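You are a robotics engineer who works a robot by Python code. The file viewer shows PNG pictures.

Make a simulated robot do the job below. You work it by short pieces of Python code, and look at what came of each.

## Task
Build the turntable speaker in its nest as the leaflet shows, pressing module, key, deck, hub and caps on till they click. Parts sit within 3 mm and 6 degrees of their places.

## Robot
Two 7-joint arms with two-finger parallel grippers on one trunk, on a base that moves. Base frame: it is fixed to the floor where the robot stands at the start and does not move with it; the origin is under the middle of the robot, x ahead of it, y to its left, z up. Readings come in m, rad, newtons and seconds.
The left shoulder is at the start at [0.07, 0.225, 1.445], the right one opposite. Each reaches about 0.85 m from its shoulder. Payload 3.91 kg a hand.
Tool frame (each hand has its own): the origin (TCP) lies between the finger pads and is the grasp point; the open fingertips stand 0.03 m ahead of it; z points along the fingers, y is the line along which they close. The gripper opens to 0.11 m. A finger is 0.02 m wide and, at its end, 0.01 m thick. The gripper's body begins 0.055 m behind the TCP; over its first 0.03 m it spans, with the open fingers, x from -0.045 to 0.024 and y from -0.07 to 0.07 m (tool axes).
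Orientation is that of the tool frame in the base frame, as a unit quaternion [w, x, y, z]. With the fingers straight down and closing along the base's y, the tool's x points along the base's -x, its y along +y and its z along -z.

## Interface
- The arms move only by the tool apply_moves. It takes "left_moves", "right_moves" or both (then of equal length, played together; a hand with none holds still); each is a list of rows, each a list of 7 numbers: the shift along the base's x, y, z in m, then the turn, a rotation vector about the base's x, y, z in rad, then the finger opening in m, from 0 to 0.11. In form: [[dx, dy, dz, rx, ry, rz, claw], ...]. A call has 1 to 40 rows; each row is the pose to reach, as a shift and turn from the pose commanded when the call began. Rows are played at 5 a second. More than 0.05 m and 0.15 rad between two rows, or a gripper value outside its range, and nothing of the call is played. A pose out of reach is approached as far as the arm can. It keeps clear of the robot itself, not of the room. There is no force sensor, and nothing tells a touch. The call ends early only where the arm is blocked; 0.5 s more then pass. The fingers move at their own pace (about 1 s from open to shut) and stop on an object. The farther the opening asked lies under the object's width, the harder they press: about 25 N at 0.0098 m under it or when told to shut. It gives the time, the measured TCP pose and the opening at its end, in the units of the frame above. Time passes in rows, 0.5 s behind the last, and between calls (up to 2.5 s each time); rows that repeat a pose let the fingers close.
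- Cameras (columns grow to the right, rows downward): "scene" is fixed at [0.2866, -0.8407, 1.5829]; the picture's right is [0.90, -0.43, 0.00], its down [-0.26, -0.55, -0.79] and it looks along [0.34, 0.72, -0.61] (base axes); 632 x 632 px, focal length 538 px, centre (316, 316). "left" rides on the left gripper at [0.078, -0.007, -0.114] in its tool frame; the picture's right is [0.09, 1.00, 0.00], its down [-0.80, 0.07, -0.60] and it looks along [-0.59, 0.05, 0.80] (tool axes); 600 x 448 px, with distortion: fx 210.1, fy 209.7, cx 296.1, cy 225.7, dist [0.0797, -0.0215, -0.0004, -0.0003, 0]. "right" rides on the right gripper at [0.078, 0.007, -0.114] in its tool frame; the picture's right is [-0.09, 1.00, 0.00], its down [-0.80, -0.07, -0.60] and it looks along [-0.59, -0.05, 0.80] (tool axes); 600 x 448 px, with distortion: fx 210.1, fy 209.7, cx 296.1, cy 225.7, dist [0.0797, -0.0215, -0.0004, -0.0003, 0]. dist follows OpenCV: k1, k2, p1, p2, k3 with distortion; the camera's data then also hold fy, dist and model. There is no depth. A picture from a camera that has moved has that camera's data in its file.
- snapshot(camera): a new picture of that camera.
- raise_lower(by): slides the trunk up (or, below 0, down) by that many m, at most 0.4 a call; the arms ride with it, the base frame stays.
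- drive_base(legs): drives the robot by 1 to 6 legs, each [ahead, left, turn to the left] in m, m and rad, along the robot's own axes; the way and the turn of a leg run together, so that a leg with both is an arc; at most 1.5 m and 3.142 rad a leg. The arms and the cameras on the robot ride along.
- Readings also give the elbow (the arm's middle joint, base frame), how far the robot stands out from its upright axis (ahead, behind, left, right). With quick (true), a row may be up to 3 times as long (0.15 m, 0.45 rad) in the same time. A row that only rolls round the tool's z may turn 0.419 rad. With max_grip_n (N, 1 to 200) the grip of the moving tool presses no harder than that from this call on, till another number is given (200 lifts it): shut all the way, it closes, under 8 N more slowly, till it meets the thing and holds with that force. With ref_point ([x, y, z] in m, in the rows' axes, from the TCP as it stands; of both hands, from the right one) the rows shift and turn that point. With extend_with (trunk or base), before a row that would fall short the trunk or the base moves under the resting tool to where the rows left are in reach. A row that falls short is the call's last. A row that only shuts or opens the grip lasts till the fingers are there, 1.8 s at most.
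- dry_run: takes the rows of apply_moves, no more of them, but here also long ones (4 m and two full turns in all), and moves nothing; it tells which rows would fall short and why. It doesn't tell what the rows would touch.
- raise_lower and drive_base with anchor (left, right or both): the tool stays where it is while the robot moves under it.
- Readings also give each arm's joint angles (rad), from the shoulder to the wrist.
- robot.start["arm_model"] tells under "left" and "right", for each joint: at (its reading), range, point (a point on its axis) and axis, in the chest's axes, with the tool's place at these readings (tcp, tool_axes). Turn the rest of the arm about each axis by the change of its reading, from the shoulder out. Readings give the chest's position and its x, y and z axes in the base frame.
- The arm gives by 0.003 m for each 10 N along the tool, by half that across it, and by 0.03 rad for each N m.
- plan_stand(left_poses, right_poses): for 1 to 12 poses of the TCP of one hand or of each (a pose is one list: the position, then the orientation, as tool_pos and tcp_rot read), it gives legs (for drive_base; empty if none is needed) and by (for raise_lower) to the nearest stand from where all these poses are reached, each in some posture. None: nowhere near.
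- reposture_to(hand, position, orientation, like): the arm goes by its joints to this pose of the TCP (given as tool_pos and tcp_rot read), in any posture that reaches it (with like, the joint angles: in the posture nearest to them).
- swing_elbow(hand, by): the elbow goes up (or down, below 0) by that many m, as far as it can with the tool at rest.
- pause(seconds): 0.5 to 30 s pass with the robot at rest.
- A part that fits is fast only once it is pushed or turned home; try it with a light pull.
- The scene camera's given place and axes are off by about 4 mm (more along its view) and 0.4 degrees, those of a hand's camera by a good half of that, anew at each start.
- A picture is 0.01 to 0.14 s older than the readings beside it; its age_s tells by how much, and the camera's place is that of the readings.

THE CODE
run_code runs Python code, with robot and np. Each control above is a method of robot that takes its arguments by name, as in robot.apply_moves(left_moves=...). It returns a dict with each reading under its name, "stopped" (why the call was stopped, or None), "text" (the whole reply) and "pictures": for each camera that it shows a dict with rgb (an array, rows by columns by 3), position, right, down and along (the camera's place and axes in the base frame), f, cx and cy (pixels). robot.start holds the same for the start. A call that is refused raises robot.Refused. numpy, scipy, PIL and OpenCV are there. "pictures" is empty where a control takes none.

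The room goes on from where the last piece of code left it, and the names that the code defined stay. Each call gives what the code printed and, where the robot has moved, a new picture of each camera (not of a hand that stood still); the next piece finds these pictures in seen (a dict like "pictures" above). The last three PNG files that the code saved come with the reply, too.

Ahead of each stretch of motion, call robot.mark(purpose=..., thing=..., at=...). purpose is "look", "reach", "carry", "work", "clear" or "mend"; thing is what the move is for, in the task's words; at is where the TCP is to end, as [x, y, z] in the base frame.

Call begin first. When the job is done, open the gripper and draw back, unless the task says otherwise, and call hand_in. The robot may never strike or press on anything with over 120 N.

Request:
begin()

```text
The code runs in /workdir/runs/start0.
clock: 0.0
left_tool_pos: [0.4149, 0.2507, 1.0837]
left_tcp_rot: [-0.001, 0.001, 1.0, -0.001]
left_width: 0.1101
left_joint angles: [1.182, 1.018, -1.422, 1.911, -1.461, -0.253, 2.435]
left_elbow: [0.2328, 0.4702, 1.3805]
right_tool_pos: [0.3646, -0.0929, 1.0338]
right_tcp_rot: [-0.001, -0.001, 1.0, -0.001]
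right_width: 0.1099
right_joint angles: [-0.18, 0.031, -0.368, 2.021, -0.133, -1.843, 0.496]
right_elbow: [0.0369, -0.2274, 1.1454]
trunk travel left (down, up): [-0.94, 0.0]
robot x, y, heading: [-0.0009, 0.0002, -0.0]
stands out: [0.489, 0.265, 0.542, 0.29]
chest position: [0.0048, 0.0018, 1.446]
chest axes: [[1.0, 0.0, -0.003], [0.0, 1.0, -0.0011], [0.003, 0.0011, 1.0]]
at 0 s; pictures: scene, right, left
```

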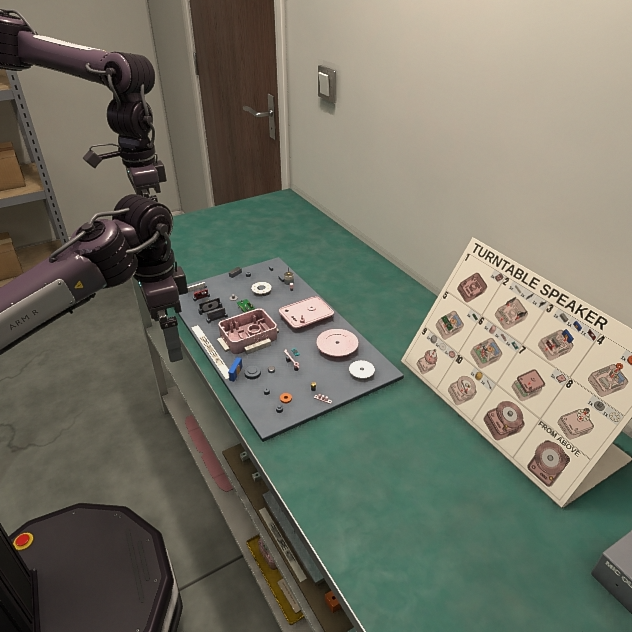

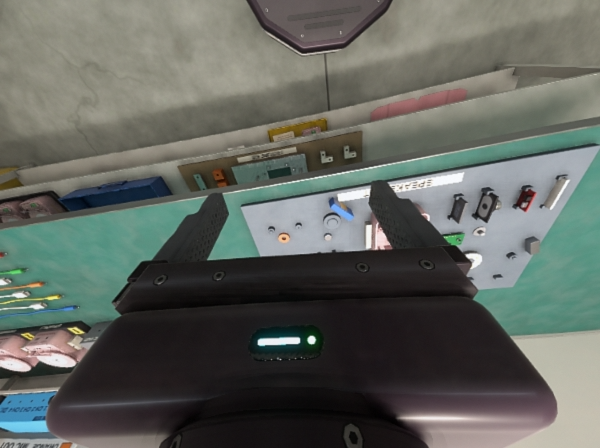

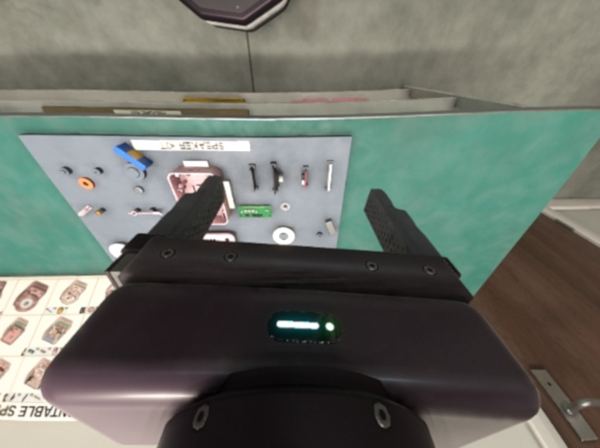

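```python
from PIL import Image
import cv2, json
st=robot.start
print(st.keys())
print(st['text'] if 'text' in st else '')
print(json.dumps(st['arm_model'],default=lambda o:np.array(o).tolist())[:3000])
P=st['pictures']
for k,v in P.items():
    print(k,{a:(b if a!='rgb' else b.shape) for a,b in v.items()})
def crop(img,box,s,name):
    im=Image.fromarray(np.array(img).astype(np.uint8)).crop(box)
    im=im.resize((int(im.width*s),int(im.height*s)),Image.LANCZOS); im.save(name); return im
crop(P['scene']['rgb'],(395,230,632,515),4.5,'a.png')
crop(P['scene']['rgb'],(170,245,410,445),5.5,'b.png')
crop(P['left']['rgb'],(0,120,360,280),4,'c.png')
```

```text
dict_keys(['stopped', 'text', 'clock', 'left_tool_pos', 'left_tcp_rot', 'left_width', 'left_joint angles', 'left_elbow', 'right_tool_pos', 'right_tcp_rot', 'right_width', 'right_joint angles', 'right_elbow', 'trunk travel left (down, up)', 'robot x, y, heading', 'stands out', 'chest position', 'chest axes', 'pictures', 'arm_model'])
clock: 0.0
left_tool_pos: [0.4149, 0.2507, 1.0837]
left_tcp_rot: [-0.001, 0.001, 1.0, -0.001]
left_width: 0.1101
left_joint angles: [1.182, 1.018, -1.422, 1.911, -1.461, -0.253, 2.435]
left_elbow: [0.2328, 0.4702, 1.3805]
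right_tool_pos: [0.3646, -0.0929, 1.0338]
right_tcp_rot: [-0.001, -0.001, 1.0, -0.001]
right_width: 0.1099
right_joint angles: [-0.18, 0.031, -0.368, 2.021, -0.133, -1.843, 0.496]
right_elbow: [0.0369, -0.2274, 1.1454]
trunk travel left (down, up): [-0.94, 0.0]
robot x, y, heading: [-0.0009, 0.0002, -0.0]
stands out: [0.489, 0.265, 0.542, 0.29]
chest position: [0.0048, 0.0018, 1.446]
chest axes: [[1.0, 0.0, -0.003], [0.0, 1.0, -0.0011], [0.003, 0.0011, 1.0]]
{"left": {"at": [1.18229, 1.01718, -1.42314, 1.91079, -1.46014, -0.2529, 2.43543], "range": [[-1.15192, 2.96706], [-0.40143, 2.56563], [-2.56563, 2.56563], [0.03491, 2.51327], [-1.46608, 1.46608], [-2.00713, 2.00713], [-3.00197, 3.00197]], "point": [[0.0657, 0.1534, 0.0006], [0.0657, 0.2234, 0.0006], [0.1096, 0.2999, -0.0171], [0.2286, 0.4682, -0.062], [0.4213, 0.2602, -0.0968], [0.4074, 0.2482, -0.1695], [0.4077, 0.2482, -0.2245]], "axis": [[0.0, -1.0, -0.0011], [0.3761, -0.001, 0.9266], [-0.4872, -0.8508, 0.1968], [-0.2561, -0.0763, -0.9636], [-0.7378, -0.6287, 0.2458], [-0.6491, 0.7607, -0.0023], [-0.0049, -0.0012, 1.0]], "slides": [false, false, false, false, false, false, false], "tcp": [0.4084, 0.2484, -0.3595], "tool_axes": [[-1.0, -0.0001, -0.0049], [-0.0001, 1.0, 0.0012], [0.0049, 0.0012, -1.0]]}, "right": {"at": [-0.17925, 0.03159, -0.36861, 2.02179, -0.13317, -1.84342, 0.49637], "range": [[-1.15192, 2.96706], [-0.40143, 2.56563], [-2.56563, 2.56563], [0.03491, 2.51327], [-1.46608, 1.46608], [-2.00713, 2.00713], [-3.00197, 3.00197]], "point": [[0.0657, -0.1566, 0.0002], [0.0657, -0.2266, 0.0001], [0.0499, -0.2294, -0.0884], [0.0315, -0.2286, -0.2986], [0.2931, -0.1298, -0.2403], [0.3565, -0.0954, -0.2197], [0.3568, -0.0953, -0.2747]], "axis": [[0.0, -1.0, -0.0011], [-0.9845, -0.0002, 0.1754], [-0.1753, -0.0305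, -0.984], [0.3599, -0.9323, -0.0352], [0.2416, 0.1296, -0.9617], [0.4763, -0.8793, 0.0012], [0.005, 0.0014, -1.0]], "slides": [false, false, false, false, false, false, false], "tcp": [0.3575, -0.0951, -0.4097], "tool_axes": [[-1.0, -0.0001, -0.005], [-0.0001, 1.0, 0.0014], [0.005, 0.0014, -1.0]]}}
scene {'position': array([ 0.2866, -0.8407,  1.5829]), 'right': array([ 0.9037, -0.4282,  0.    ]), 'down': array([-0.2599, -0.5486, -0.7947]), 'along': array([ 0.3402,  0.7181, -0.6071]), 'f': 538.0, 'cx': 316.0, 'cy': 316.0, 'age_s': 0.086, 'rgb': (632, 632, 3)}
right {'position': array([ 0.2851, -0.0856,  1.1468]), 'right': array([ 0.0872,  0.9962, -0.0018]), 'down': array([ 0.8007, -0.0691,  0.5952]), 'along': array([ 0.5927, -0.0533, -0.8036]), 'f': 210.1, 'cx': 296.1, 'cy': 225.7, 'fy': 209.7, 'dist': array([ 0.0797, -0.0215, -0.0004, -0.0003,  0.    ]), 'model': 'radial', 'age_s': 0.037, 'rgb': (448, 600, 3)}
left {'position': array([0.3383, 0.2444, 1.1969]), 'right': array([-8.990e-02,  9.959e-01, -3.000e-04]), 'down': array([0.8008, 0.0725, 0.5945]), 'along': array([ 0.5922,  0.0532, -0.8041]), 'f': 210.1, 'cx': 296.1, 'cy': 225.7, 'fy': 209.7, 'dist': array([ 0.0797, -0.0215, -0.0004, -0.0003,  0.    ]), 'model': 'radial', 'age_s': 0.018, 'rgb': (448, 600, 3)}
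at 0 s; pictures: a.png, b.png, c.png
```

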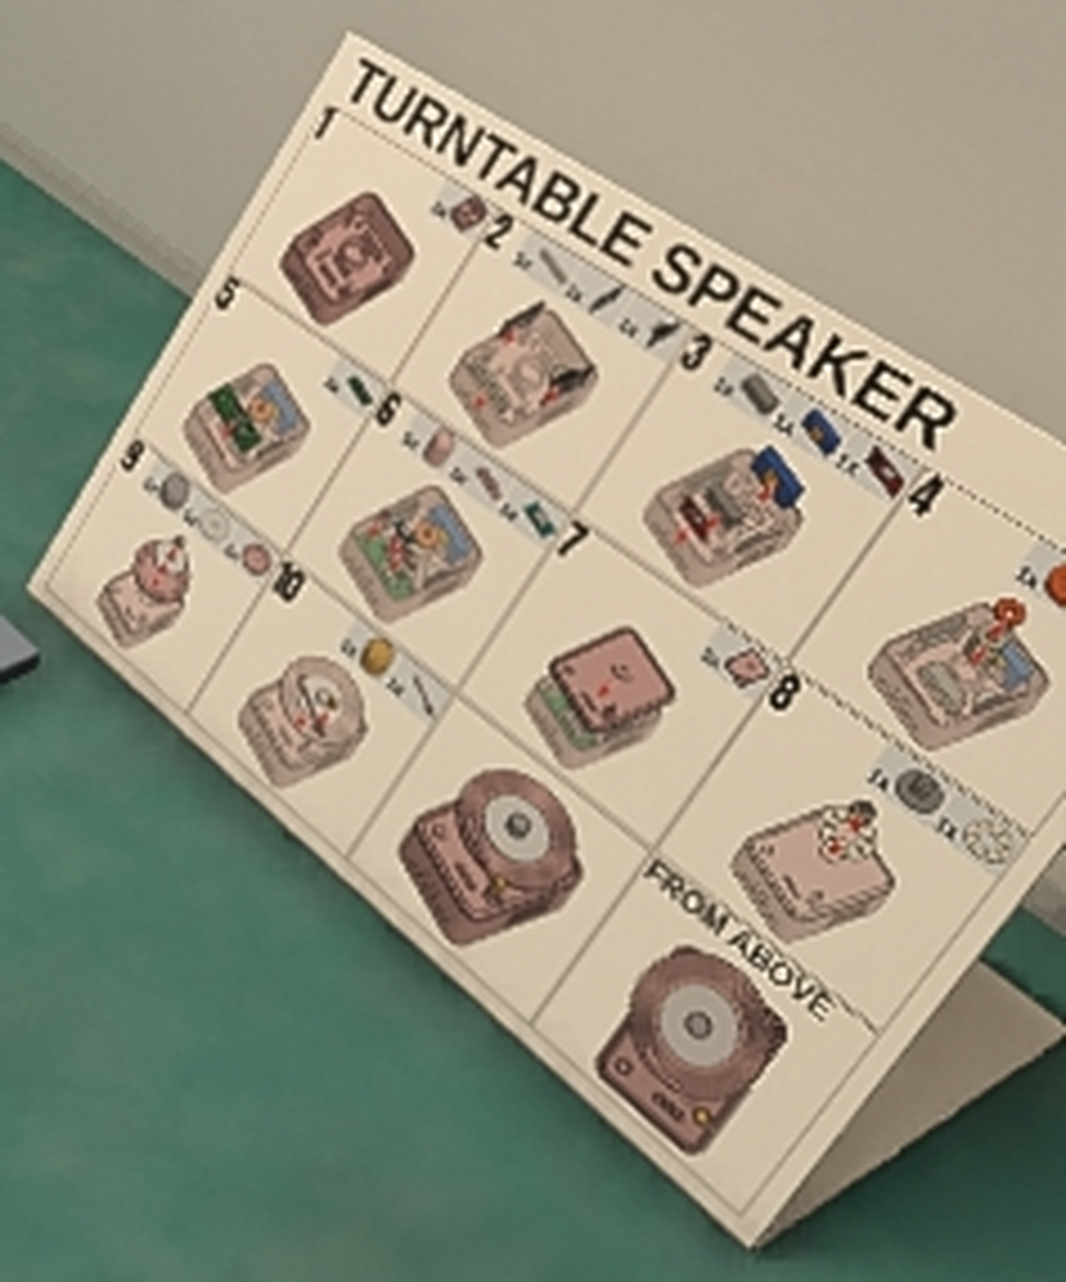

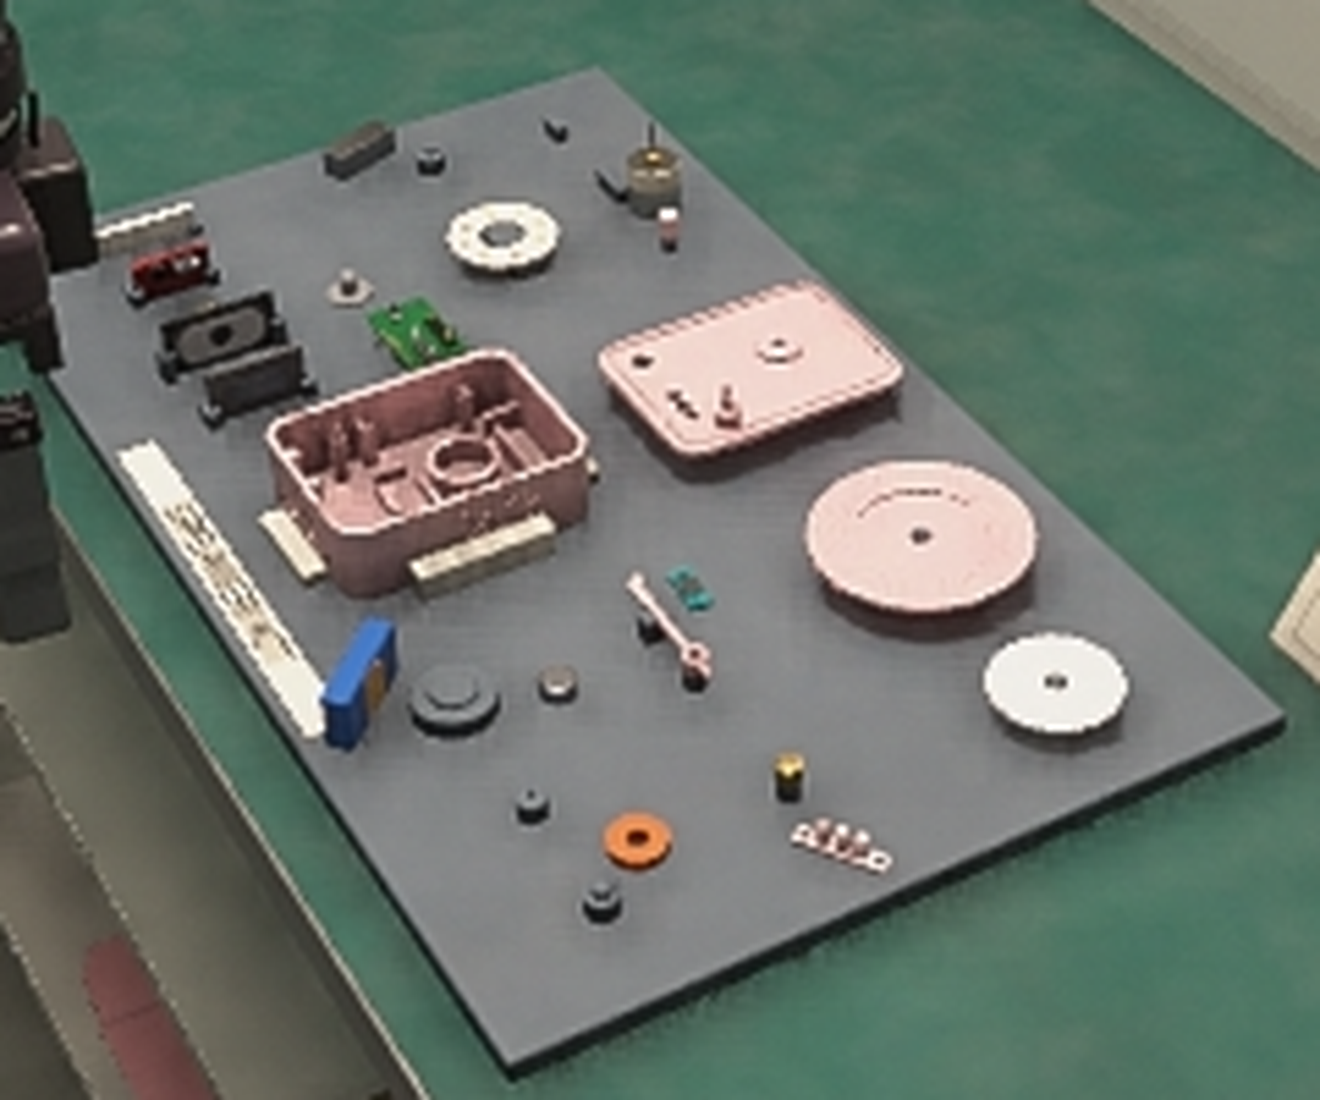

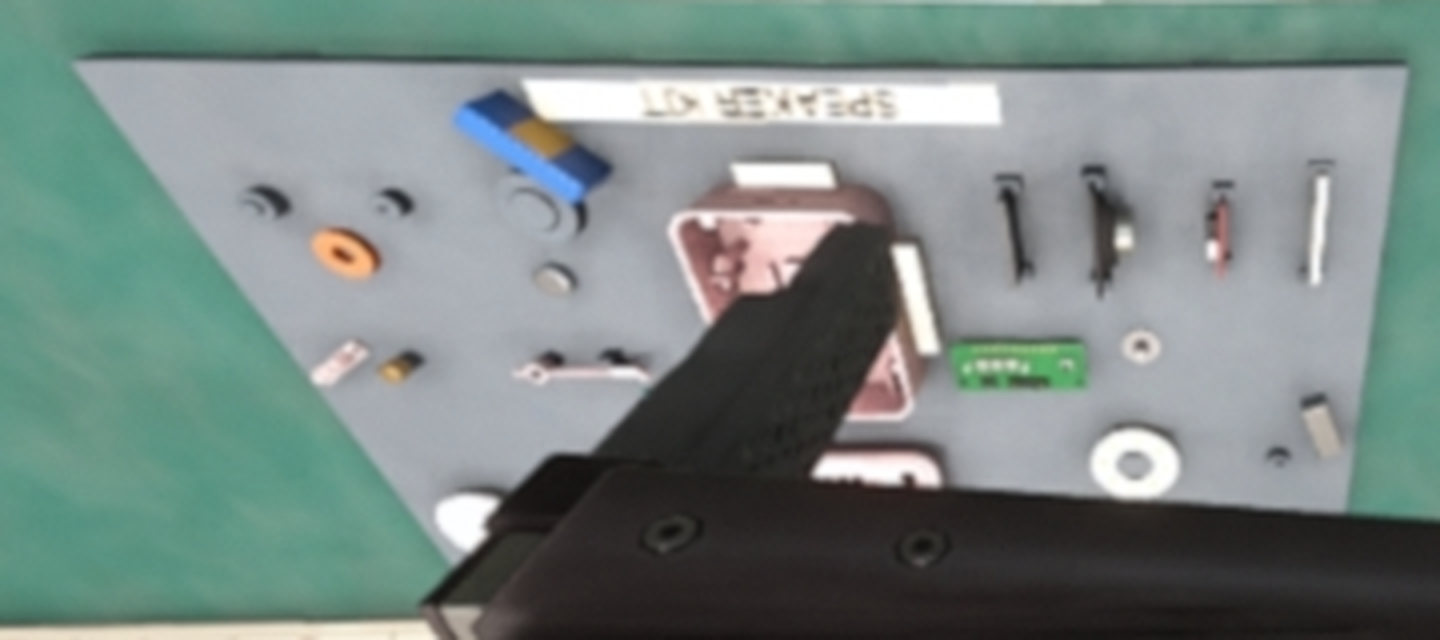

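```python
from scipy.spatial.transform import Rotation as Rot
def camR(c): return np.array([c['right'],c['down'],c['along']],float)
def K_of(c):
    return np.array([[c['f'],0,c['cx']],[0,c.get('fy',c['f']),c['cy']],[0,0,1.]]), np.array(c.get('dist',np.zeros(5)),float)
def ray(c,u,v):
    K,d=K_of(c)
    p=cv2.undistortPointsIter(np.array([[[u,v]]],float),K,d,None,None,(cv2.TERM_CRITERIA_COUNT|cv2.TERM_CRITERIA_EPS,100,1e-9))[0,0]
    r=camR(c).T@np.array([p[0],p[1],1.]); return r/np.linalg.norm(r)
def proj(c,X):
    X=np.atleast_2d(np.array(X,float)); K,d=K_of(c)
    Y=(X-np.array(c['position']))@camR(c).T
    x=Y[:,0]/Y[:,2]; y=Y[:,1]/Y[:,2]; r2=x*x+y*y
    k=1+d[0]*r2+d[1]*r2**2+d[4]*r2**3
    xd=x*k+2*d[2]*x*y+d[3]*(r2+2*x*x); yd=y*k+d[2]*(r2+2*y*y)+2*d[3]*x*y
    out=np.stack([K[0,0]*xd+K[0,2],K[1,1]*yd+K[1,2]],1)
    out[(Y[:,2]<=0)|(r2>3.6)]=-1e4
    return out
def onz(c,u,v,z):
    r=ray(c,u,v); p=np.array(c['position']); return p+r*(z-p[2])/r[2]
def tri(obs):
    A=np.zeros((3,3));b=np.zeros(3)
    for c,u,v in obs:
        r=ray(c,u,v);M=np.eye(3)-np.outer(r,r);A+=M;b+=M@np.array(c['position'])
    X=np.linalg.solve(A,b)
    return X,[np.round(proj(c,X)[0]-[u,v],1) for c,u,v in obs]
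S,L,Rr=P['scene'],P['left'],P['right']
print(tri([(S,170+511/5.5-.5,245+1062/5.5-.5),(L,76/4-.5,120+62/4-.5),(Rr,241,207)]))
print(tri([(S,170+637/5.5-.5,245+836/5.5-.5),(L,343/4-.5,120+254/4-.5),(Rr,284,238)]))
print(tri([(S,170+503/5.5-.5,245+233/5.5-.5),(L,1135/4-.5,120+464/4-.5)]))
print(tri([(L,1408/4-.5,120+67/4-.5),(Rr,598,147)]))
# leaflet rectification
src=np.float32([[395+350/4.5,230+32/4.5],[395+1066/4.5,230+440/4.5],[395+752/4.5,230+1247/4.5],[395+28/4.5,230+590/4.5]])
crop(Rr['rgb'],(230,130,600,300),4,'c.png')
crop(L['rgb'],(0,260,140,430),6,'d.png')
```

```text
(array([ 0.48073079, -0.20823165,  0.80411583]), [array([ 1.9, -1.6]), array([-0.6, -0.6]), array([-0.4, -1.9])])
(array([ 0.55667882, -0.13594886,  0.81195779]), [array([ 1.6, -1.8]), array([-0.5, -0.5]), array([-0.5, -1.8])])
(array([0.64695746, 0.24163961, 0.8142912 ]), [array([ 0.8, -1. ]), array([-0.2, -1.5])])
(array([0.42578729, 0.34710256, 0.81068308]), [array([-0.5,  1.2]), array([ 0.9, -1.4])])
at 0 s; pictures: c.png, d.png
```

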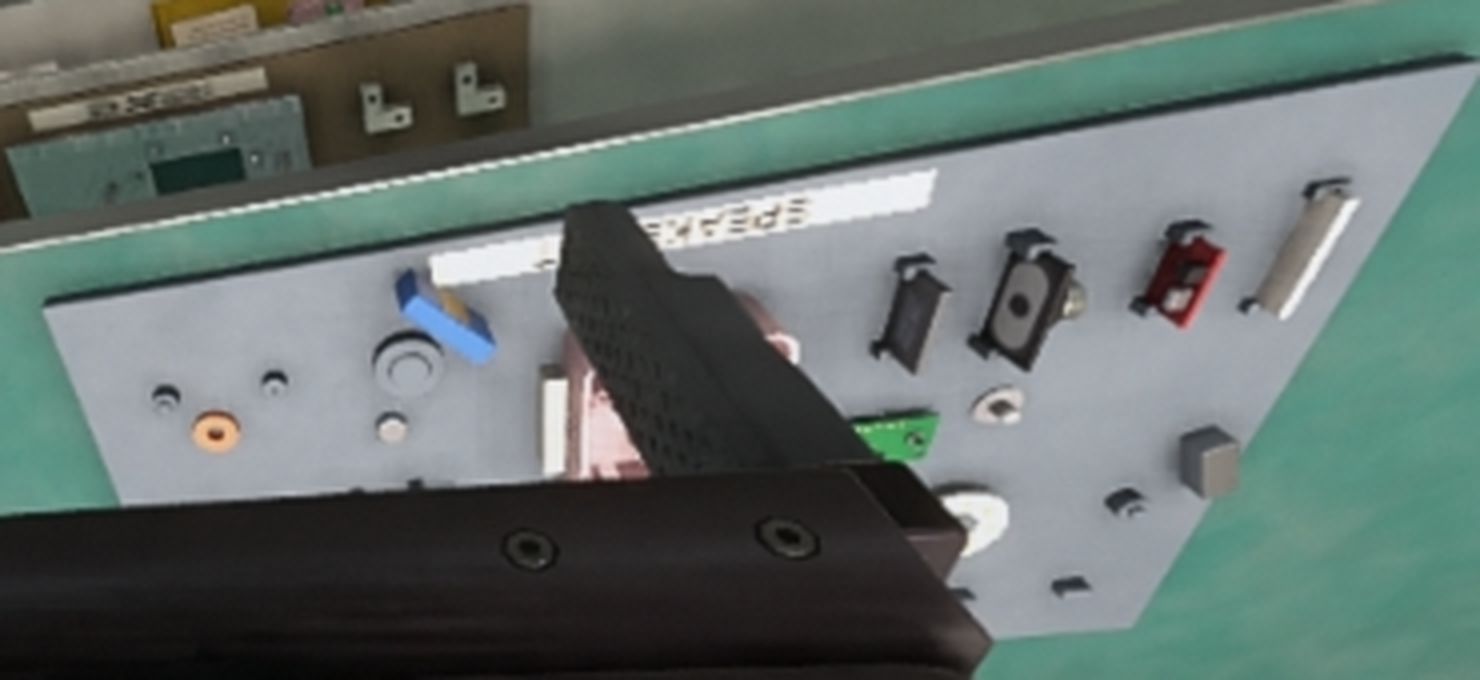

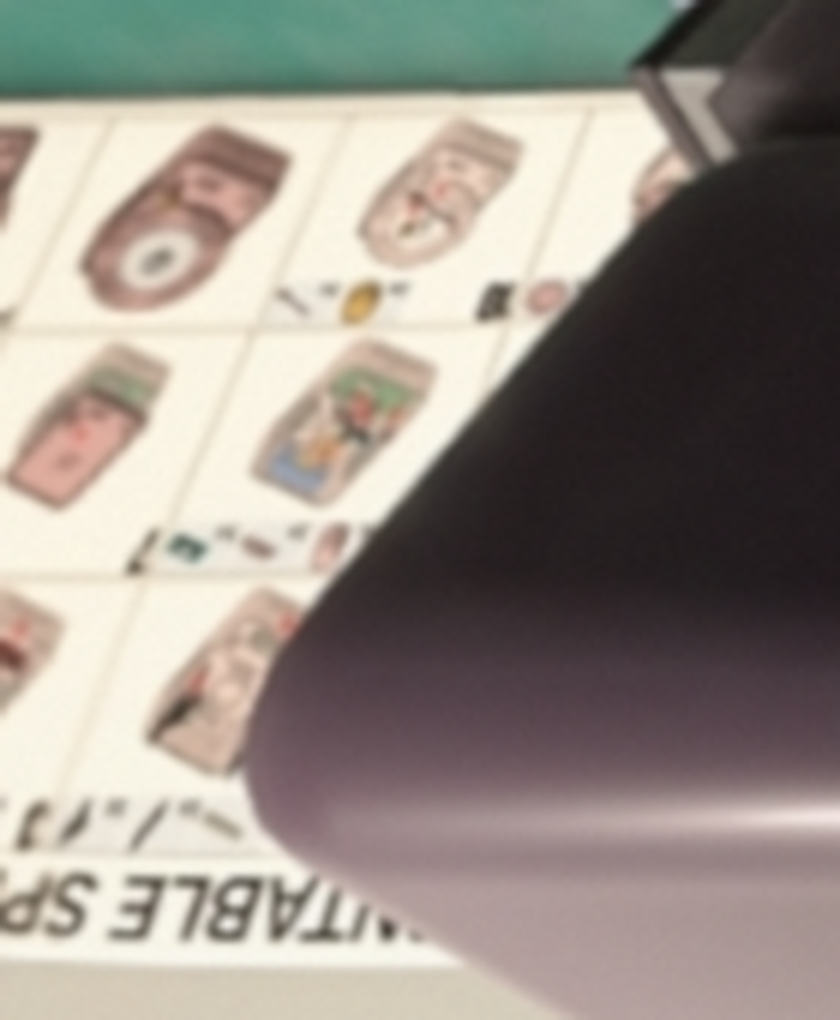

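```python
def planeview(c,O,ex,ey,w,h,ppm,interp=cv2.INTER_CUBIC):
    # O: top-left; ex: picture right; ey: picture down
    W,H=int(w*ppm),int(h*ppm)
    uu,vv=np.meshgrid((np.arange(W)+.5)/ppm,(np.arange(H)+.5)/ppm)
    X=np.array(O)+uu[...,None]*np.array(ex)+vv[...,None]*np.array(ey)
    p=proj(c,X.reshape(-1,3)).reshape(H,W,2).astype(np.float32)
    return cv2.remap(np.array(c['rgb']).astype(np.uint8),p[...,0],p[...,1],interp)
def top(c,x0,x1,y0,y1,z,ppm,grid=0.05,name=None):
    # up = +x, left = +y
    im=planeview(c,[x1,y1,z],[0,-1,0],[-1,0,0],y1-y0,x1-x0,ppm).copy()
    if grid:
        for x in np.arange(np.ceil(x0/grid)*grid,x1,grid):
            v=int((x1-x)*ppm); cv2.line(im,(0,v),(14,v),(255,255,0),1); cv2.putText(im,'%.3f'%x,(16,v+4),0,.45,(255,255,0),1)
            for y in np.arange(np.ceil(y0/grid)*grid,y1,grid):
                u=int((y1-y)*ppm); cv2.drawMarker(im,(u,v),(255,255,0),0,5,1)
        for y in np.arange(np.ceil(y0/grid)*grid,y1,grid):
            u=int((y1-y)*ppm); cv2.line(im,(u,0),(u,14),(255,255,0),1); cv2.putText(im,'%.3f'%y,(u-20,28),0,.45,(255,255,0),1)
    if name: Image.fromarray(im).save(name)
    return im
top(S,0.40,0.85,-0.25,0.42,0.812,2000,name='a.png')
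BL=onz(S,395+28/4.5-.5,230+590/4.5-.5,0.80);BR=onz(S,395+752/4.5-.5,230+1247/4.5-.5,0.80)
print(BL,BR,np.linalg.norm(BR-BL))
ex=(BR-BL)/np.linalg.norm(BR-BL)
r=ray(S,395+350/4.5-.5,230+32/4.5-.5);t=((BL-S['position'])@ex)/(r@ex);TL=S['position']+t*r
print(TL,np.linalg.norm(TL-BL))
ey=(BL-TL)/np.linalg.norm(TL-BL)
LF=(TL,ex,ey,np.linalg.norm(BR-BL),np.linalg.norm(TL-BL))
print(LF)
Image.fromarray(planeview(S,*LF,3600)).save('b.png')
```

```text
[ 0.8228371  -0.13669314  0.8       ] [ 0.86865395 -0.5515159   0.8       ] 0.41734531141654574
[ 0.97109185 -0.12031852  1.05988024] 0.2996420203791707
(array([ 0.97109185, -0.12031852,  1.05988024]), array([ 1.09781634e-01, -9.93955730e-01,  5.32040492e-16]), array([-0.4947729 , -0.05464728, -0.8673024 ]), np.float64(0.41734531141654574), np.float64(0.2996420203791707))
at 0 s; pictures: a.png, b.png
```

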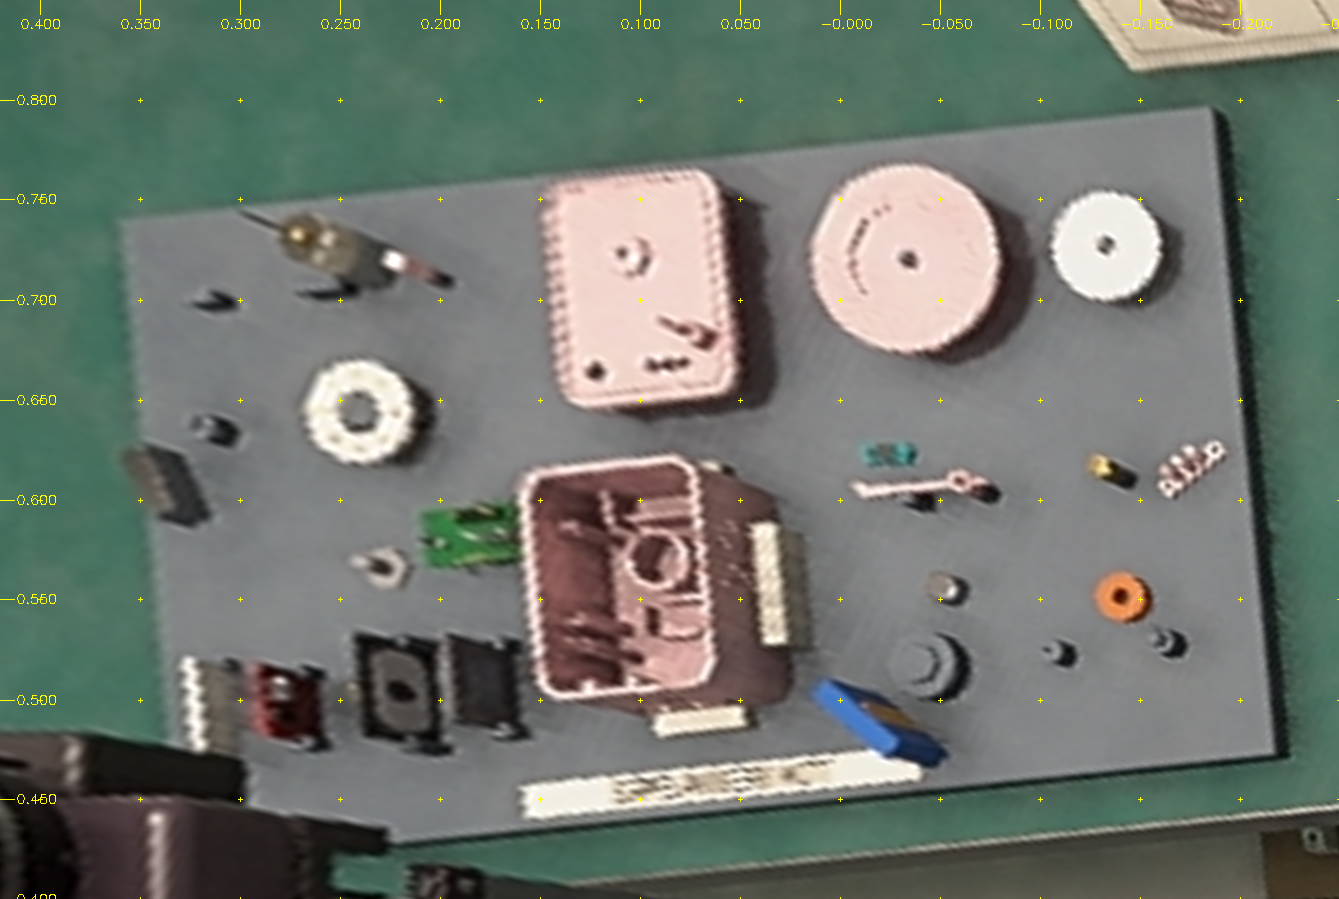

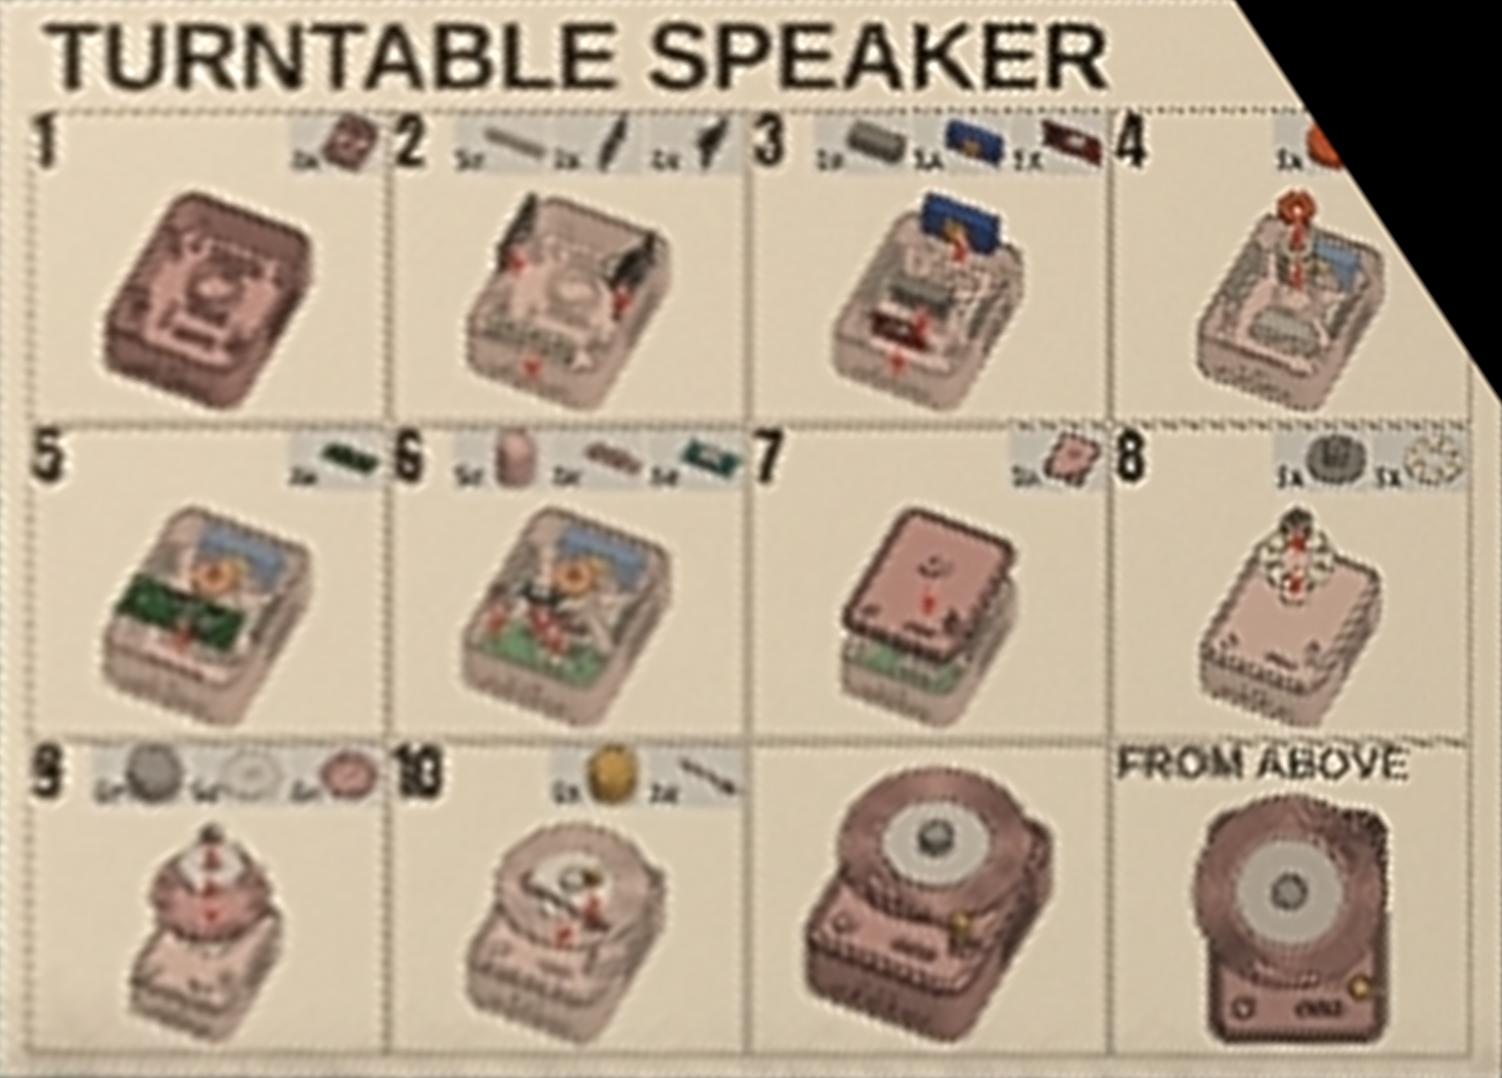

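```python
def q2R(q): return Rot.from_quat([q[1],q[2],q[3],q[0]])
def R2q(R): q=R.as_quat(); return [q[3],q[0],q[1],q[2]]
DOWN=Rot.from_quat([0,1,0,0])
def ori(yaw=0,pitch=0,roll=0):
    # yaw about z (deg); pitch>0 tilts the fingers forward (away from the camera side); roll>0 tilts fingers to +y
    return Rot.from_euler('z',yaw,degrees=True)*Rot.from_euler('y',-pitch,degrees=True)*Rot.from_euler('x',roll,degrees=True)*DOWN
def pose(p,R): return list(map(float,p))+list(map(float,R2q(R)))
lp=[pose([.495,.31,.85],ori(6)),pose([.72,.24,.85],ori(6)),pose([.72,.24,.93],ori(6)),pose([.70,.09,.85],ori(6)),pose([.70,.09,.93],ori(6)),pose([.55,.08,.85],ori(6)),pose([.55,.08,.85],ori(-84)),pose([.6,.325,.84],ori(30))]
rp=[pose([.485,-.025,.85],ori(45)),pose([.72,-.14,.84],ori(6)),pose([.72,-.045,.84],ori(6)),pose([.72,-.045,.93],ori(6)),pose([.55,.08,.85],ori(6)),pose([.55,.08,.85],ori(96)),pose([.70,.09,.85],ori(6)),pose([.70,.09,.93],ori(6)),pose([.87,-.33,.98],ori(6,50))]
r=robot.plan_stand(left_poses=lp,right_poses=rp); print(r['text'])
# base front, table edge, shelf
print('base front',tri([(L,247,30),(Rr,343,47)]), tri([(L,213,24),(Rr,303,54)]))
print('edge',onz(L,250,117,0.80),onz(L,20,114,.8),onz(L,590,110,.8))
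for z in (0.2,0.3,0.4,0.5): print(z,onz(L,300,90,z),onz(Rr,330,111,z),onz(S,215,520,z))
```

```text
legs: None
by: None
base front (array([0.26031827, 0.07174243, 0.20300646]), [array([ 0.1, -2. ]), array([-0.3,  2. ])]) (array([ 0.2579766 , -0.05962043,  0.13488348]), [array([0. , 0.1]), array([ 0. , -0.2])])
edge [0.41215924 0.1736158  0.8       ] [ 0.44880136 -0.18935881  0.8       ] [0.36114547 0.71459004 0.8       ]
0.2 [0.41186236 0.26613991 0.2       ] [0.43568044 0.03325154 0.2       ] [0.39619982 0.05816098 0.2       ]
0.3 [0.40448325 0.26395916 0.3       ] [0.4197763  0.02069856 0.3       ] [ 0.38827446 -0.00683729  0.3       ]
0.4 [0.39710414 0.2617784  0.4       ] [0.40387215 0.00814559 0.4       ] [ 0.3803491  -0.07183555  0.4       ]
0.5 [0.38972503 0.25959765 0.5       ] [ 0.38796801 -0.00440738  0.5       ] [ 0.37242374 -0.13683381  0.5       ]
at 0 s; pictures: scene
```

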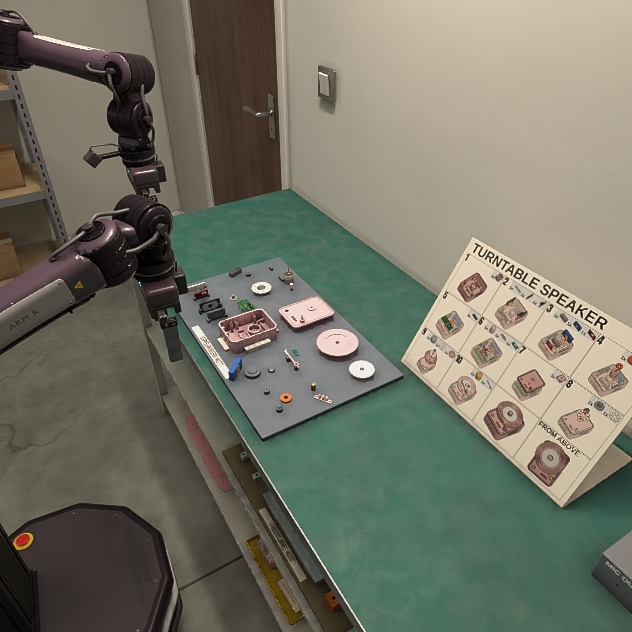

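```python
from scipy.optimize import least_squares
AM=st['arm_model']
def fk(h,q,chest=np.zeros(3),pts=False):
    m=AM[h]; R=np.eye(3); t=np.zeros(3); Ps=[];Ax=[]
    for i in range(7):
        a=np.array(m['axis'][i],float);a/=np.linalg.norm(a);p=np.array(m['point'][i],float)
        Ps.append(R@p+t+chest);Ax.append(R@a)
        Ri=cv2.Rodrigues(a*(q[i]-m['at'][i]))[0]
        t=t+R@(p-Ri@p);R=R@Ri
    pos=R@np.array(m['tcp'])+t+chest; Rt=R@np.array(m['tool_axes'],float).T
    return (pos,Rt,np.array(Ps),np.array(Ax)) if pts else (pos,Rt)
def ik(h,p,R,chest,q0,margin=0.05):
    rg=np.array(AM[h]['range']);q=np.clip(np.array(q0,float),rg[:,0]+margin,rg[:,1]-margin);Rm=R.as_matrix()
    for it in range(120):
        pos,Rt,Ps,Ax=fk(h,q,chest,True)
        e=np.r_[np.array(p)-pos,0.2*cv2.Rodrigues(Rm@Rt.T)[0].ravel()]
        if np.linalg.norm(e)<2e-4: break
        J=np.vstack([np.cross(Ax,pos-Ps).T,0.2*Ax.T])
        for _ in range(3):
            dq=J.T@np.linalg.solve(J@J.T+1e-4*np.eye(6),e)
            bad=((q<=rg[:,0]+margin+1e-9)&(dq<0))|((q>=rg[:,1]-margin-1e-9)&(dq>0))
            if not bad.any(): break
            J[:,bad]=0
        s=np.abs(dq).max()
        if s>0.2: dq*=0.2/s
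        q=np.clip(q+dq,rg[:,0]+margin,rg[:,1]-margin)
    return q,np.linalg.norm(e)
ch0=np.array(st['chest position'])
for h in('left','right'): print(fk(h,st[h+'_joint angles'],ch0)[0])
tests={'left':[([.495,.31,.85],6),([.72,.24,.85],6),([.72,.24,.93],6),([.70,.09,.85],6),([.70,.09,.93],6),([.55,.08,.85],6),([.55,.08,.85],-84),([.55,.08,.85],96),([.6,.325,.84],30)],
'right':[([.485,-.025,.85],45),([.485,-.025,.85],-45),([.72,-.14,.84],6),([.72,-.045,.84],6),([.72,-.045,.93],6),([.55,.08,.85],6),([.55,.08,.85],96),([.55,.08,.85],-84),([.70,.09,.85],6),([.70,.09,.93],6)]}
for dx,dz in[(0,-.2),(0,-.3),(.08,-.2),(.08,-.3),(.12,-.2),(.12,-.25),(.12,-.3)]:
    ch=ch0+[dx,0.03,dz]
    print(dx,dz)
    for h in tests:
        print('  ',h,[round(ik(h,p,ori(y),ch,st[h+'_joint angles'])[1]*1000) for p,y in tests[h]])
```

```text
[0.41325054 0.25057791 1.08674138]
[ 0.36207884 -0.09329896  1.03587122]
0 -0.2
   left [0, 38, 32, 41, 33, 0, 0, 0, 0]
   right [0, 0, 22, 33, 15, 0, 0, 0, 55, 38]
0 -0.3
   left [0, 30, 30, 31, 33, 0, 0, 25, 0]
   right [30, 30, 1, 13, 24, 0, 0, 0, 35, 33]
0.08 -0.2
   left [0, 0, 0, 0, 0, 0, 0, 1, 0]
   right [0, 0, 0, 0, 0, 0, 0, 0, 2, 0]
0.08 -0.3
   left [0, 0, 0, 0, 0, 0, 0, 41, 0]
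   right [38, 39, 0, 0, 13, 21, 22, 22, 16, 17]
0.12 -0.2
   left [0, 0, 0, 0, 0, 0, 0, 0, 0]
   right [0, 0, 0, 0, 0, 0, 0, 0, 0, 0]
0.12 -0.25
   left [0, 0, 0, 0, 0, 4, 0, 24, 0]
   right [14, 14, 0, 0, 12, 3, 3, 3, 0, 0]
0.12 -0.3
   left [0, 0, 0, 0, 0, 14, 0, 45, 0]
   right [39, 39, 0, 0, 36, 29, 29, 29, 0, 18]
at 0 s; pictures: none, as the robot has not moved
```

```python
ch=ch0+[.10,0.05,-.18]
for h in tests: print('  ',h,[round(ik(h,p,ori(y),ch,st[h+'_joint angles'])[1]*1000) for p,y in tests[h]])
robot.mark(purpose="reach",thing="speaker kit",at=[0.515,0.30,0.904])
r=robot.drive_base(legs=[[0.10,0.05,0]]); print(r['text'])
LOG=[]  # all pictures with readings
def keep(r,tag=''):
    for k,v in r.get('pictures',{}).items():
        d=dict(v); d['cam']=k; d['tag']=tag; d['clock']=r.get('clock')
        if k!='scene':
            d['tcp']=np.array(r[k+'_tool_pos']); d['rot']=np.array(r[k+'_tcp_rot']); d['w']=r[k+'_width']; d['q']=np.array(r[k+'_joint angles'])
        LOG.append(d)
keep(st,'start'); keep(r,'drive')
print(len(LOG))
```

```text
left [0, 0, 0, 0, 0, 0, 0, 0, 0]
   right [0, 0, 0, 0, 0, 0, 0, 0, 0, 0]
clock: 1.9
left_tool_pos: [0.5164, 0.3003, 1.0821]
left_tcp_rot: [-0.002, 0.001, 1.0, -0.001]
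left_width: 0.1101
left_joint angles: [1.182, 1.018, -1.422, 1.911, -1.461, -0.251, 2.435]
left_elbow: [0.3334, 0.5211, 1.3834]
right_tool_pos: [0.4659, -0.0428, 1.0331]
right_tcp_rot: [-0.001, -0.001, 1.0, -0.001]
right_width: 0.1099
right_joint angles: [-0.18, 0.031, -0.368, 2.023, -0.133, -1.847, 0.496]
right_elbow: [0.1352, -0.1781, 1.1461]
trunk travel left (down, up): [-0.94, 0.0]
robot x, y, heading: [0.1011, 0.0471, -0.001]
stands out: [0.49, 0.265, 0.543, 0.29]
chest position: [0.107, 0.0522, 1.4446]
chest axes: [[1.0, 0.0, -0.0041], [0.0, 1.0, -0.0017], [0.0041, 0.0017, 1.0]]
3
at 2 s; pictures: scene, right, left
```

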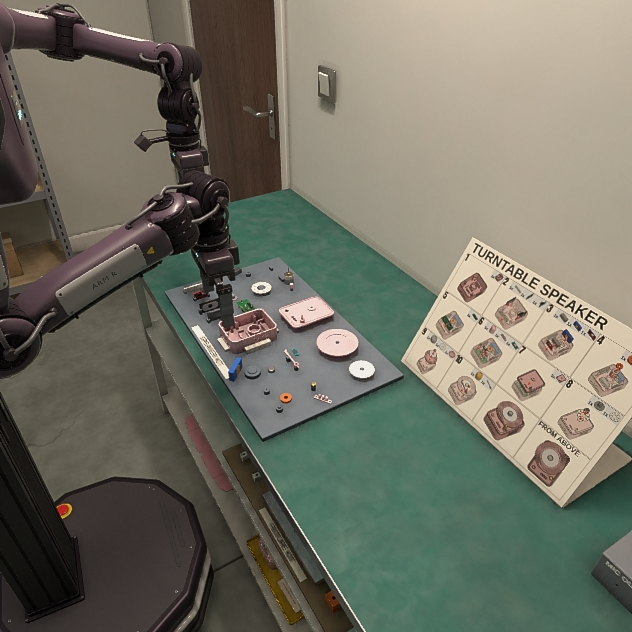

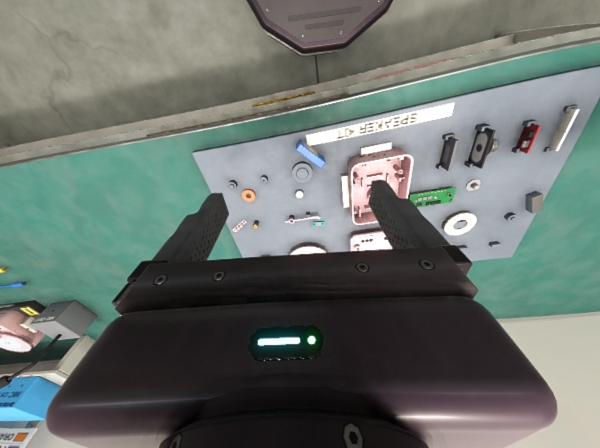

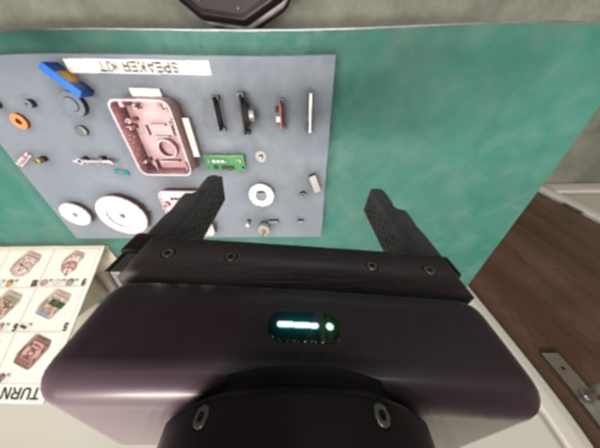

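```python
def keepseen(tag=''):
    for k,v in seen.items():
        d=dict(v); d['cam']=k; d['tag']=tag
        r=LAST
        if k!='scene':
            d['tcp']=np.array(r[k+'_tool_pos']); d['rot']=np.array(r[k+'_tcp_rot']); d['w']=r[k+'_width']; d['q']=np.array(r[k+'_joint angles'])
        LOG.append(d)
LAST=r; keepseen('drive'); print([(i,d['cam'],d['tag']) for i,d in enumerate(LOG)])
robot.mark(purpose="reach",thing="first parts of the speaker kit",at=[0.516,0.30,0.905])
r=robot.raise_lower(by=-0.18,anchor='right'); print(r['text']); LAST=r
```

```text
[(0, 'scene', 'start'), (1, 'right', 'start'), (2, 'left', 'start'), (3, 'scene', 'drive'), (4, 'right', 'drive'), (5, 'left', 'drive')]
clock: 2.7
left_tool_pos: [0.5159, 0.3006, 1.0807]
left_tcp_rot: [-0.001, 0.001, 1.0, -0.001]
left_width: 0.1101
left_joint angles: [1.18, 1.016, -1.424, 1.908, -1.457, -0.253, 2.431]
left_elbow: [0.3352, 0.5203, 1.3819]
right_tool_pos: [0.465, -0.0443, 1.033]
right_tcp_rot: [-0.001, -0.001, 1.0, -0.001]
right_width: 0.1099
right_joint angles: [-0.178, 0.031, -0.368, 2.023, -0.133, -1.845, 0.496]
right_elbow: [0.1352, -0.1781, 1.1461]
right hand out of reach, approached as far as the arm can: row 1
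trunk travel left (down, up): [-0.938, 0.002]
robot x, y, heading: [0.1009, 0.047, -0.001]
stands out: [0.489, 0.265, 0.542, 0.29]
chest position: [0.1068, 0.052, 1.4436]
chest axes: [[1.0, 0.0, -0.0027], [0.0, 1.0, -0.0011], [0.0027, 0.0011, 1.0]]
at 3 s; pictures: scene
```

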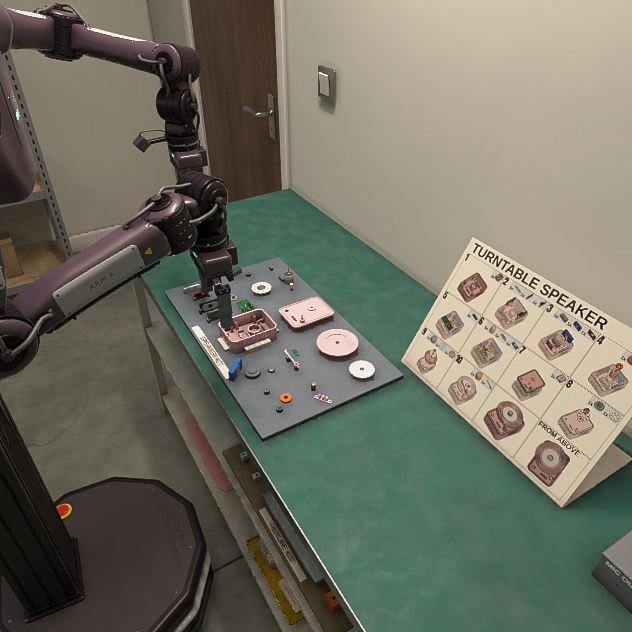

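```python
CAMT={'left':(np.array([0.078,-0.007,-0.114]),np.array([[0.09,1,0],[-0.80,0.07,-0.6],[-0.59,0.05,0.8]])),
      'right':(np.array([0.078,0.007,-0.114]),np.array([[-0.09,1,0],[-0.80,-0.07,-0.6],[-0.59,-0.05,0.8]]))}
# better camera-in-tool from the readings
for h in('left','right'):
    for d in LOG:
        if d['cam']==h:
            Rt=q2R(d['rot']).as_matrix()
            print(h,np.round(Rt.T@(d['position']-d['tcp']),4),np.round(camR(d)@Rt,4).tolist())
def vcam(h,p,R):
    t,A=CAMT[h]; U,_,Vt=np.linalg.svd(A);A=U@Vt; Rm=R.as_matrix(); B=A@Rm.T
    return dict(position=np.array(p)+Rm@t,right=B[0],down=B[1],along=B[2],f=210.1,fy=209.7,cx=296.1,cy=225.7,dist=np.array([0.0797,-0.0215,-0.0004,-0.0003,0]))
mask=np.zeros((448,600),np.uint8)
cv2.fillPoly(mask,[np.array([(45,420),(110,310),(138,260),(205,192),(230,192),(212,258),(395,245),(365,195),(380,177),(470,245),(480,300),(560,410),(550,447),(60,447)])],1)
TL,ex,ey,LW,LH=LF; nrm=np.cross(ex,ey); nrm*=-np.sign(nrm[0]); print(nrm)
def cellpts(n):
    i,j=(n-1)//4,(n-1)%4
    return np.array([TL+ex*(0.008+0.1*j+a)+ey*(0.031+0.087*i+b) for a in(0.02,0.055,0.085) for b in(0.005,0.045,0.08)])
def score(p,R,cells):
    c=vcam('right',p,R); out=[]
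    for n in cells:
        X=cellpts(n);u=proj(c,X)
        if (u[:,0]<3).any() or (u[:,0]>596).any() or (u[:,1]<3).any() or (u[:,1]>444).any(): return 0,None
        if mask[u[:,1].astype(int),u[:,0].astype(int)].any(): return 0,None
        J=np.stack([proj(c,X[4]+ex*.001)[0]-u[4],proj(c,X[4]+ey*.001)[0]-u[4]])
        out.append(np.linalg.svd(J)[1].min())
    return min(out),out
def clear(p,R):
    Rm=R.as_matrix()
    G=np.array([[x,y,z] for y in(-.07,.07) for x,z in[(.012,.03),(-.012,.03),(.02,0),(.025,-.055),(-.045,-.055),(.1,-.1),(.1,-.14),(0.015,0.015),(0.02,-0.03)]])@Rm.T+p
    a=(G-TL)@ey; dn=(G-TL)@nrm
    d=np.where(a<0,np.hypot(a,np.maximum(dn,0)),dn)
    d=np.where((a<0)&(dn<0),np.minimum(-a,G[:,2]-TL[2]),d)
    return min(d.min(),G[:,2].min()-0.81)
rng=np.random.default_rng(0)
for cells in[(2,3,4),(2,3,4,6,7,8),(5,6,9,10),(5,6,7,9,10,11,12),(2,3,5,6),(10,11,12,8)]:
    best=(0,)
    for it in range(5000):
        if best[0]>0 and it>1500: x=best[1]+rng.normal(size=4)*[.008,.008,.008,3]
        else: x=np.array([rng.uniform(.8,1.0),rng.uniform(-.45,-.2),rng.uniform(.93,1.15),rng.uniform(20,85)])
        R=ori(6,x[3])
        if clear(x[:3],R)<0.03: continue
        s,o=score(x[:3],R,cells)
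        if s>best[0]: best=(s,x,o)
    print(cells,np.round(best[1],3),np.round(best[2],2))
print('wall',onz(S,420,280,0.8),onz(S,290,189,.8))
```

```text
left [ 0.0768 -0.0067 -0.113 ] [[0.0919, 0.9957, -0.0015], [-0.7995, 0.0729, -0.5962], [-0.5937, 0.056, 0.8028]]
left [ 0.0758 -0.0065 -0.1134] [[0.0898, 0.9959, 0.0015], [-0.7999, 0.073, -0.5957], [-0.5934, 0.0524, 0.8032]]
right [ 0.0797  0.0072 -0.1129] [[-0.0892, 0.996, -0.0004], [-0.7994, -0.0719, -0.5967], [-0.5942, -0.0529, 0.8025]]
right [ 0.0785  0.0085 -0.1135] [[-0.0894, 0.9959, 0.001], [-0.8009, -0.0712, -0.5946], [-0.5921, -0.054, 0.804]]
[-0.86206019 -0.09521387  0.49778163]
(2, 3, 4) [ 0.983 -0.318  1.121 24.554] [1.26 1.21 1.19]
(2, 3, 4, 6, 7, 8) [ 0.926 -0.255  1.083 25.359] [1.05 1.04 1.03 1.09 1.07 1.01]
(5, 6, 9, 10) [ 0.878 -0.258  0.997 22.671] [1.08 1.04 1.09 1.06]
(5, 6, 7, 9, 10, 11, 12) [ 0.878 -0.256  1.011 23.267] [1.05 1.01 1.01 1.07 1.03 1.02 0.98]
(2, 3, 5, 6) [ 0.92  -0.19   1.082 23.852] [1.04 1.04 1.09 1.06]
(10, 11, 12, 8) [ 0.869 -0.283  0.976 24.015] [1.07 1.06 1.04 1.04]
wall [1.03891597 0.10913566 0.8       ] [0.95449229 0.77976042 0.8       ]
at 3 s; pictures: none, as the robot has not moved
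```

```python
for cells in[(2,3,4),(2,3),(5,6),(5,6,9,10),(10,11,12),(2,3,5,6)]:
    best=(0,)
    for it in range(7000):
        if best[0]>0 and it>3000: x=best[1]+rng.normal(size=6)*np.array([.008,.008,.008,3,3,3])*rng.uniform(.2,1.5)
        else: x=np.array([rng.uniform(.8,1.0),rng.uniform(-.45,-.05),rng.uniform(.93,1.15),rng.uniform(10,75),rng.uniform(-30,40),rng.uniform(-30,30)])
        if abs(x[4])>40 or abs(x[5])>30: continue
        R=ori(x[4],x[3],x[5])
        if clear(x[:3],R)<0.025 or x[0]>1.01: continue
        s,o=score(x[:3],R,cells)
        if s>best[0]: best=(s,x,o)
    print(cells,np.round(best[1],3),np.round(best[2],2))
```

```text
(2, 3, 4) [ 0.951 -0.365  1.089 51.664 14.534 -5.501] [1.37 1.44 1.37]
(2, 3) [  0.939  -0.363   1.082  60.995  18.57  -15.432] [1.46 1.45]
(5, 6) [ 0.879 -0.277  0.987 66.417  1.975  1.99 ] [1.38 1.38]
(5, 6, 9, 10) [ 0.867 -0.135  1.002 26.333 10.99   0.621] [1.09 1.14 1.15 1.19]
(10, 11, 12) [ 0.859 -0.356  0.944 51.105 13.794 -3.311] [1.34 1.4  1.35]
(2, 3, 5, 6) [  0.925  -0.305   1.06   26.727  31.41  -24.816] [1.12 1.13 1.23 1.25]
at 3 s; pictures: none, as the robot has not moved
```

```python
CH=np.array([0.107,0.052,1.264])
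sh=CH+[0.0657,-0.2266,0]
res={}
for cells in[(2,3,4),(2,3),(5,6),(10,11,12)]:
    best=(0,)
    for it in range(7000):
        if best[0]>0 and it>3000: x=best[1]+rng.normal(size=6)*np.array([.008,.008,.008,3,3,3])*rng.uniform(.2,1.5)
        else: x=np.array([rng.uniform(.8,1.0),rng.uniform(-.45,-.05),rng.uniform(.93,1.15),rng.uniform(10,75),rng.uniform(-30,40),rng.uniform(-30,30)])
        if abs(x[4])>20 or abs(x[5])>15: continue
        R=ori(x[4],x[3],x[5])
        if np.linalg.norm(x[:3]-R.apply([0,0,0.19])-sh)>0.635: continue
        if clear(x[:3],R)<0.027 or x[0]>1.01: continue
        s,o=score(x[:3],R,cells)
        if s>best[0]: best=(s,x,o)
    x=best[1];res[cells]=x
    q,e=ik('right',x[:3],ori(x[4],x[3],x[5]),CH,LAST['right_joint angles'])
    print(cells,np.round(best[1],3),np.round(best[2],2),np.round(q,2),round(e,4))
```

```text
(2, 3, 4) [ 0.924 -0.353  1.094 58.492  9.628  2.432] [1.24 1.32 1.24] [ 1.13  0.15  0.69  0.66 -0.31 -0.95 -0.55] 0.0
(2, 3) [ 0.93  -0.383  1.069 66.458  8.864 -7.385] [1.4 1.4] [ 1.    0.21  0.5   0.69 -0.34 -0.62 -0.34] 0.0
(5, 6) [  0.864  -0.291   0.984  78.289  10.73  -14.803] [1.41 1.39] [ 0.46  0.32 -0.11  1.19 -0.03 -0.27  0.29] 0.0
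(10, 11, 12) [ 0.857 -0.369  0.94  52.608 11.23  -0.712] [1.32 1.39 1.32] [ 0.8   0.14  0.7   0.82 -0.45 -0.87 -0.49] 0.0002
at 3 s; pictures: none, as the robot has not moved
```

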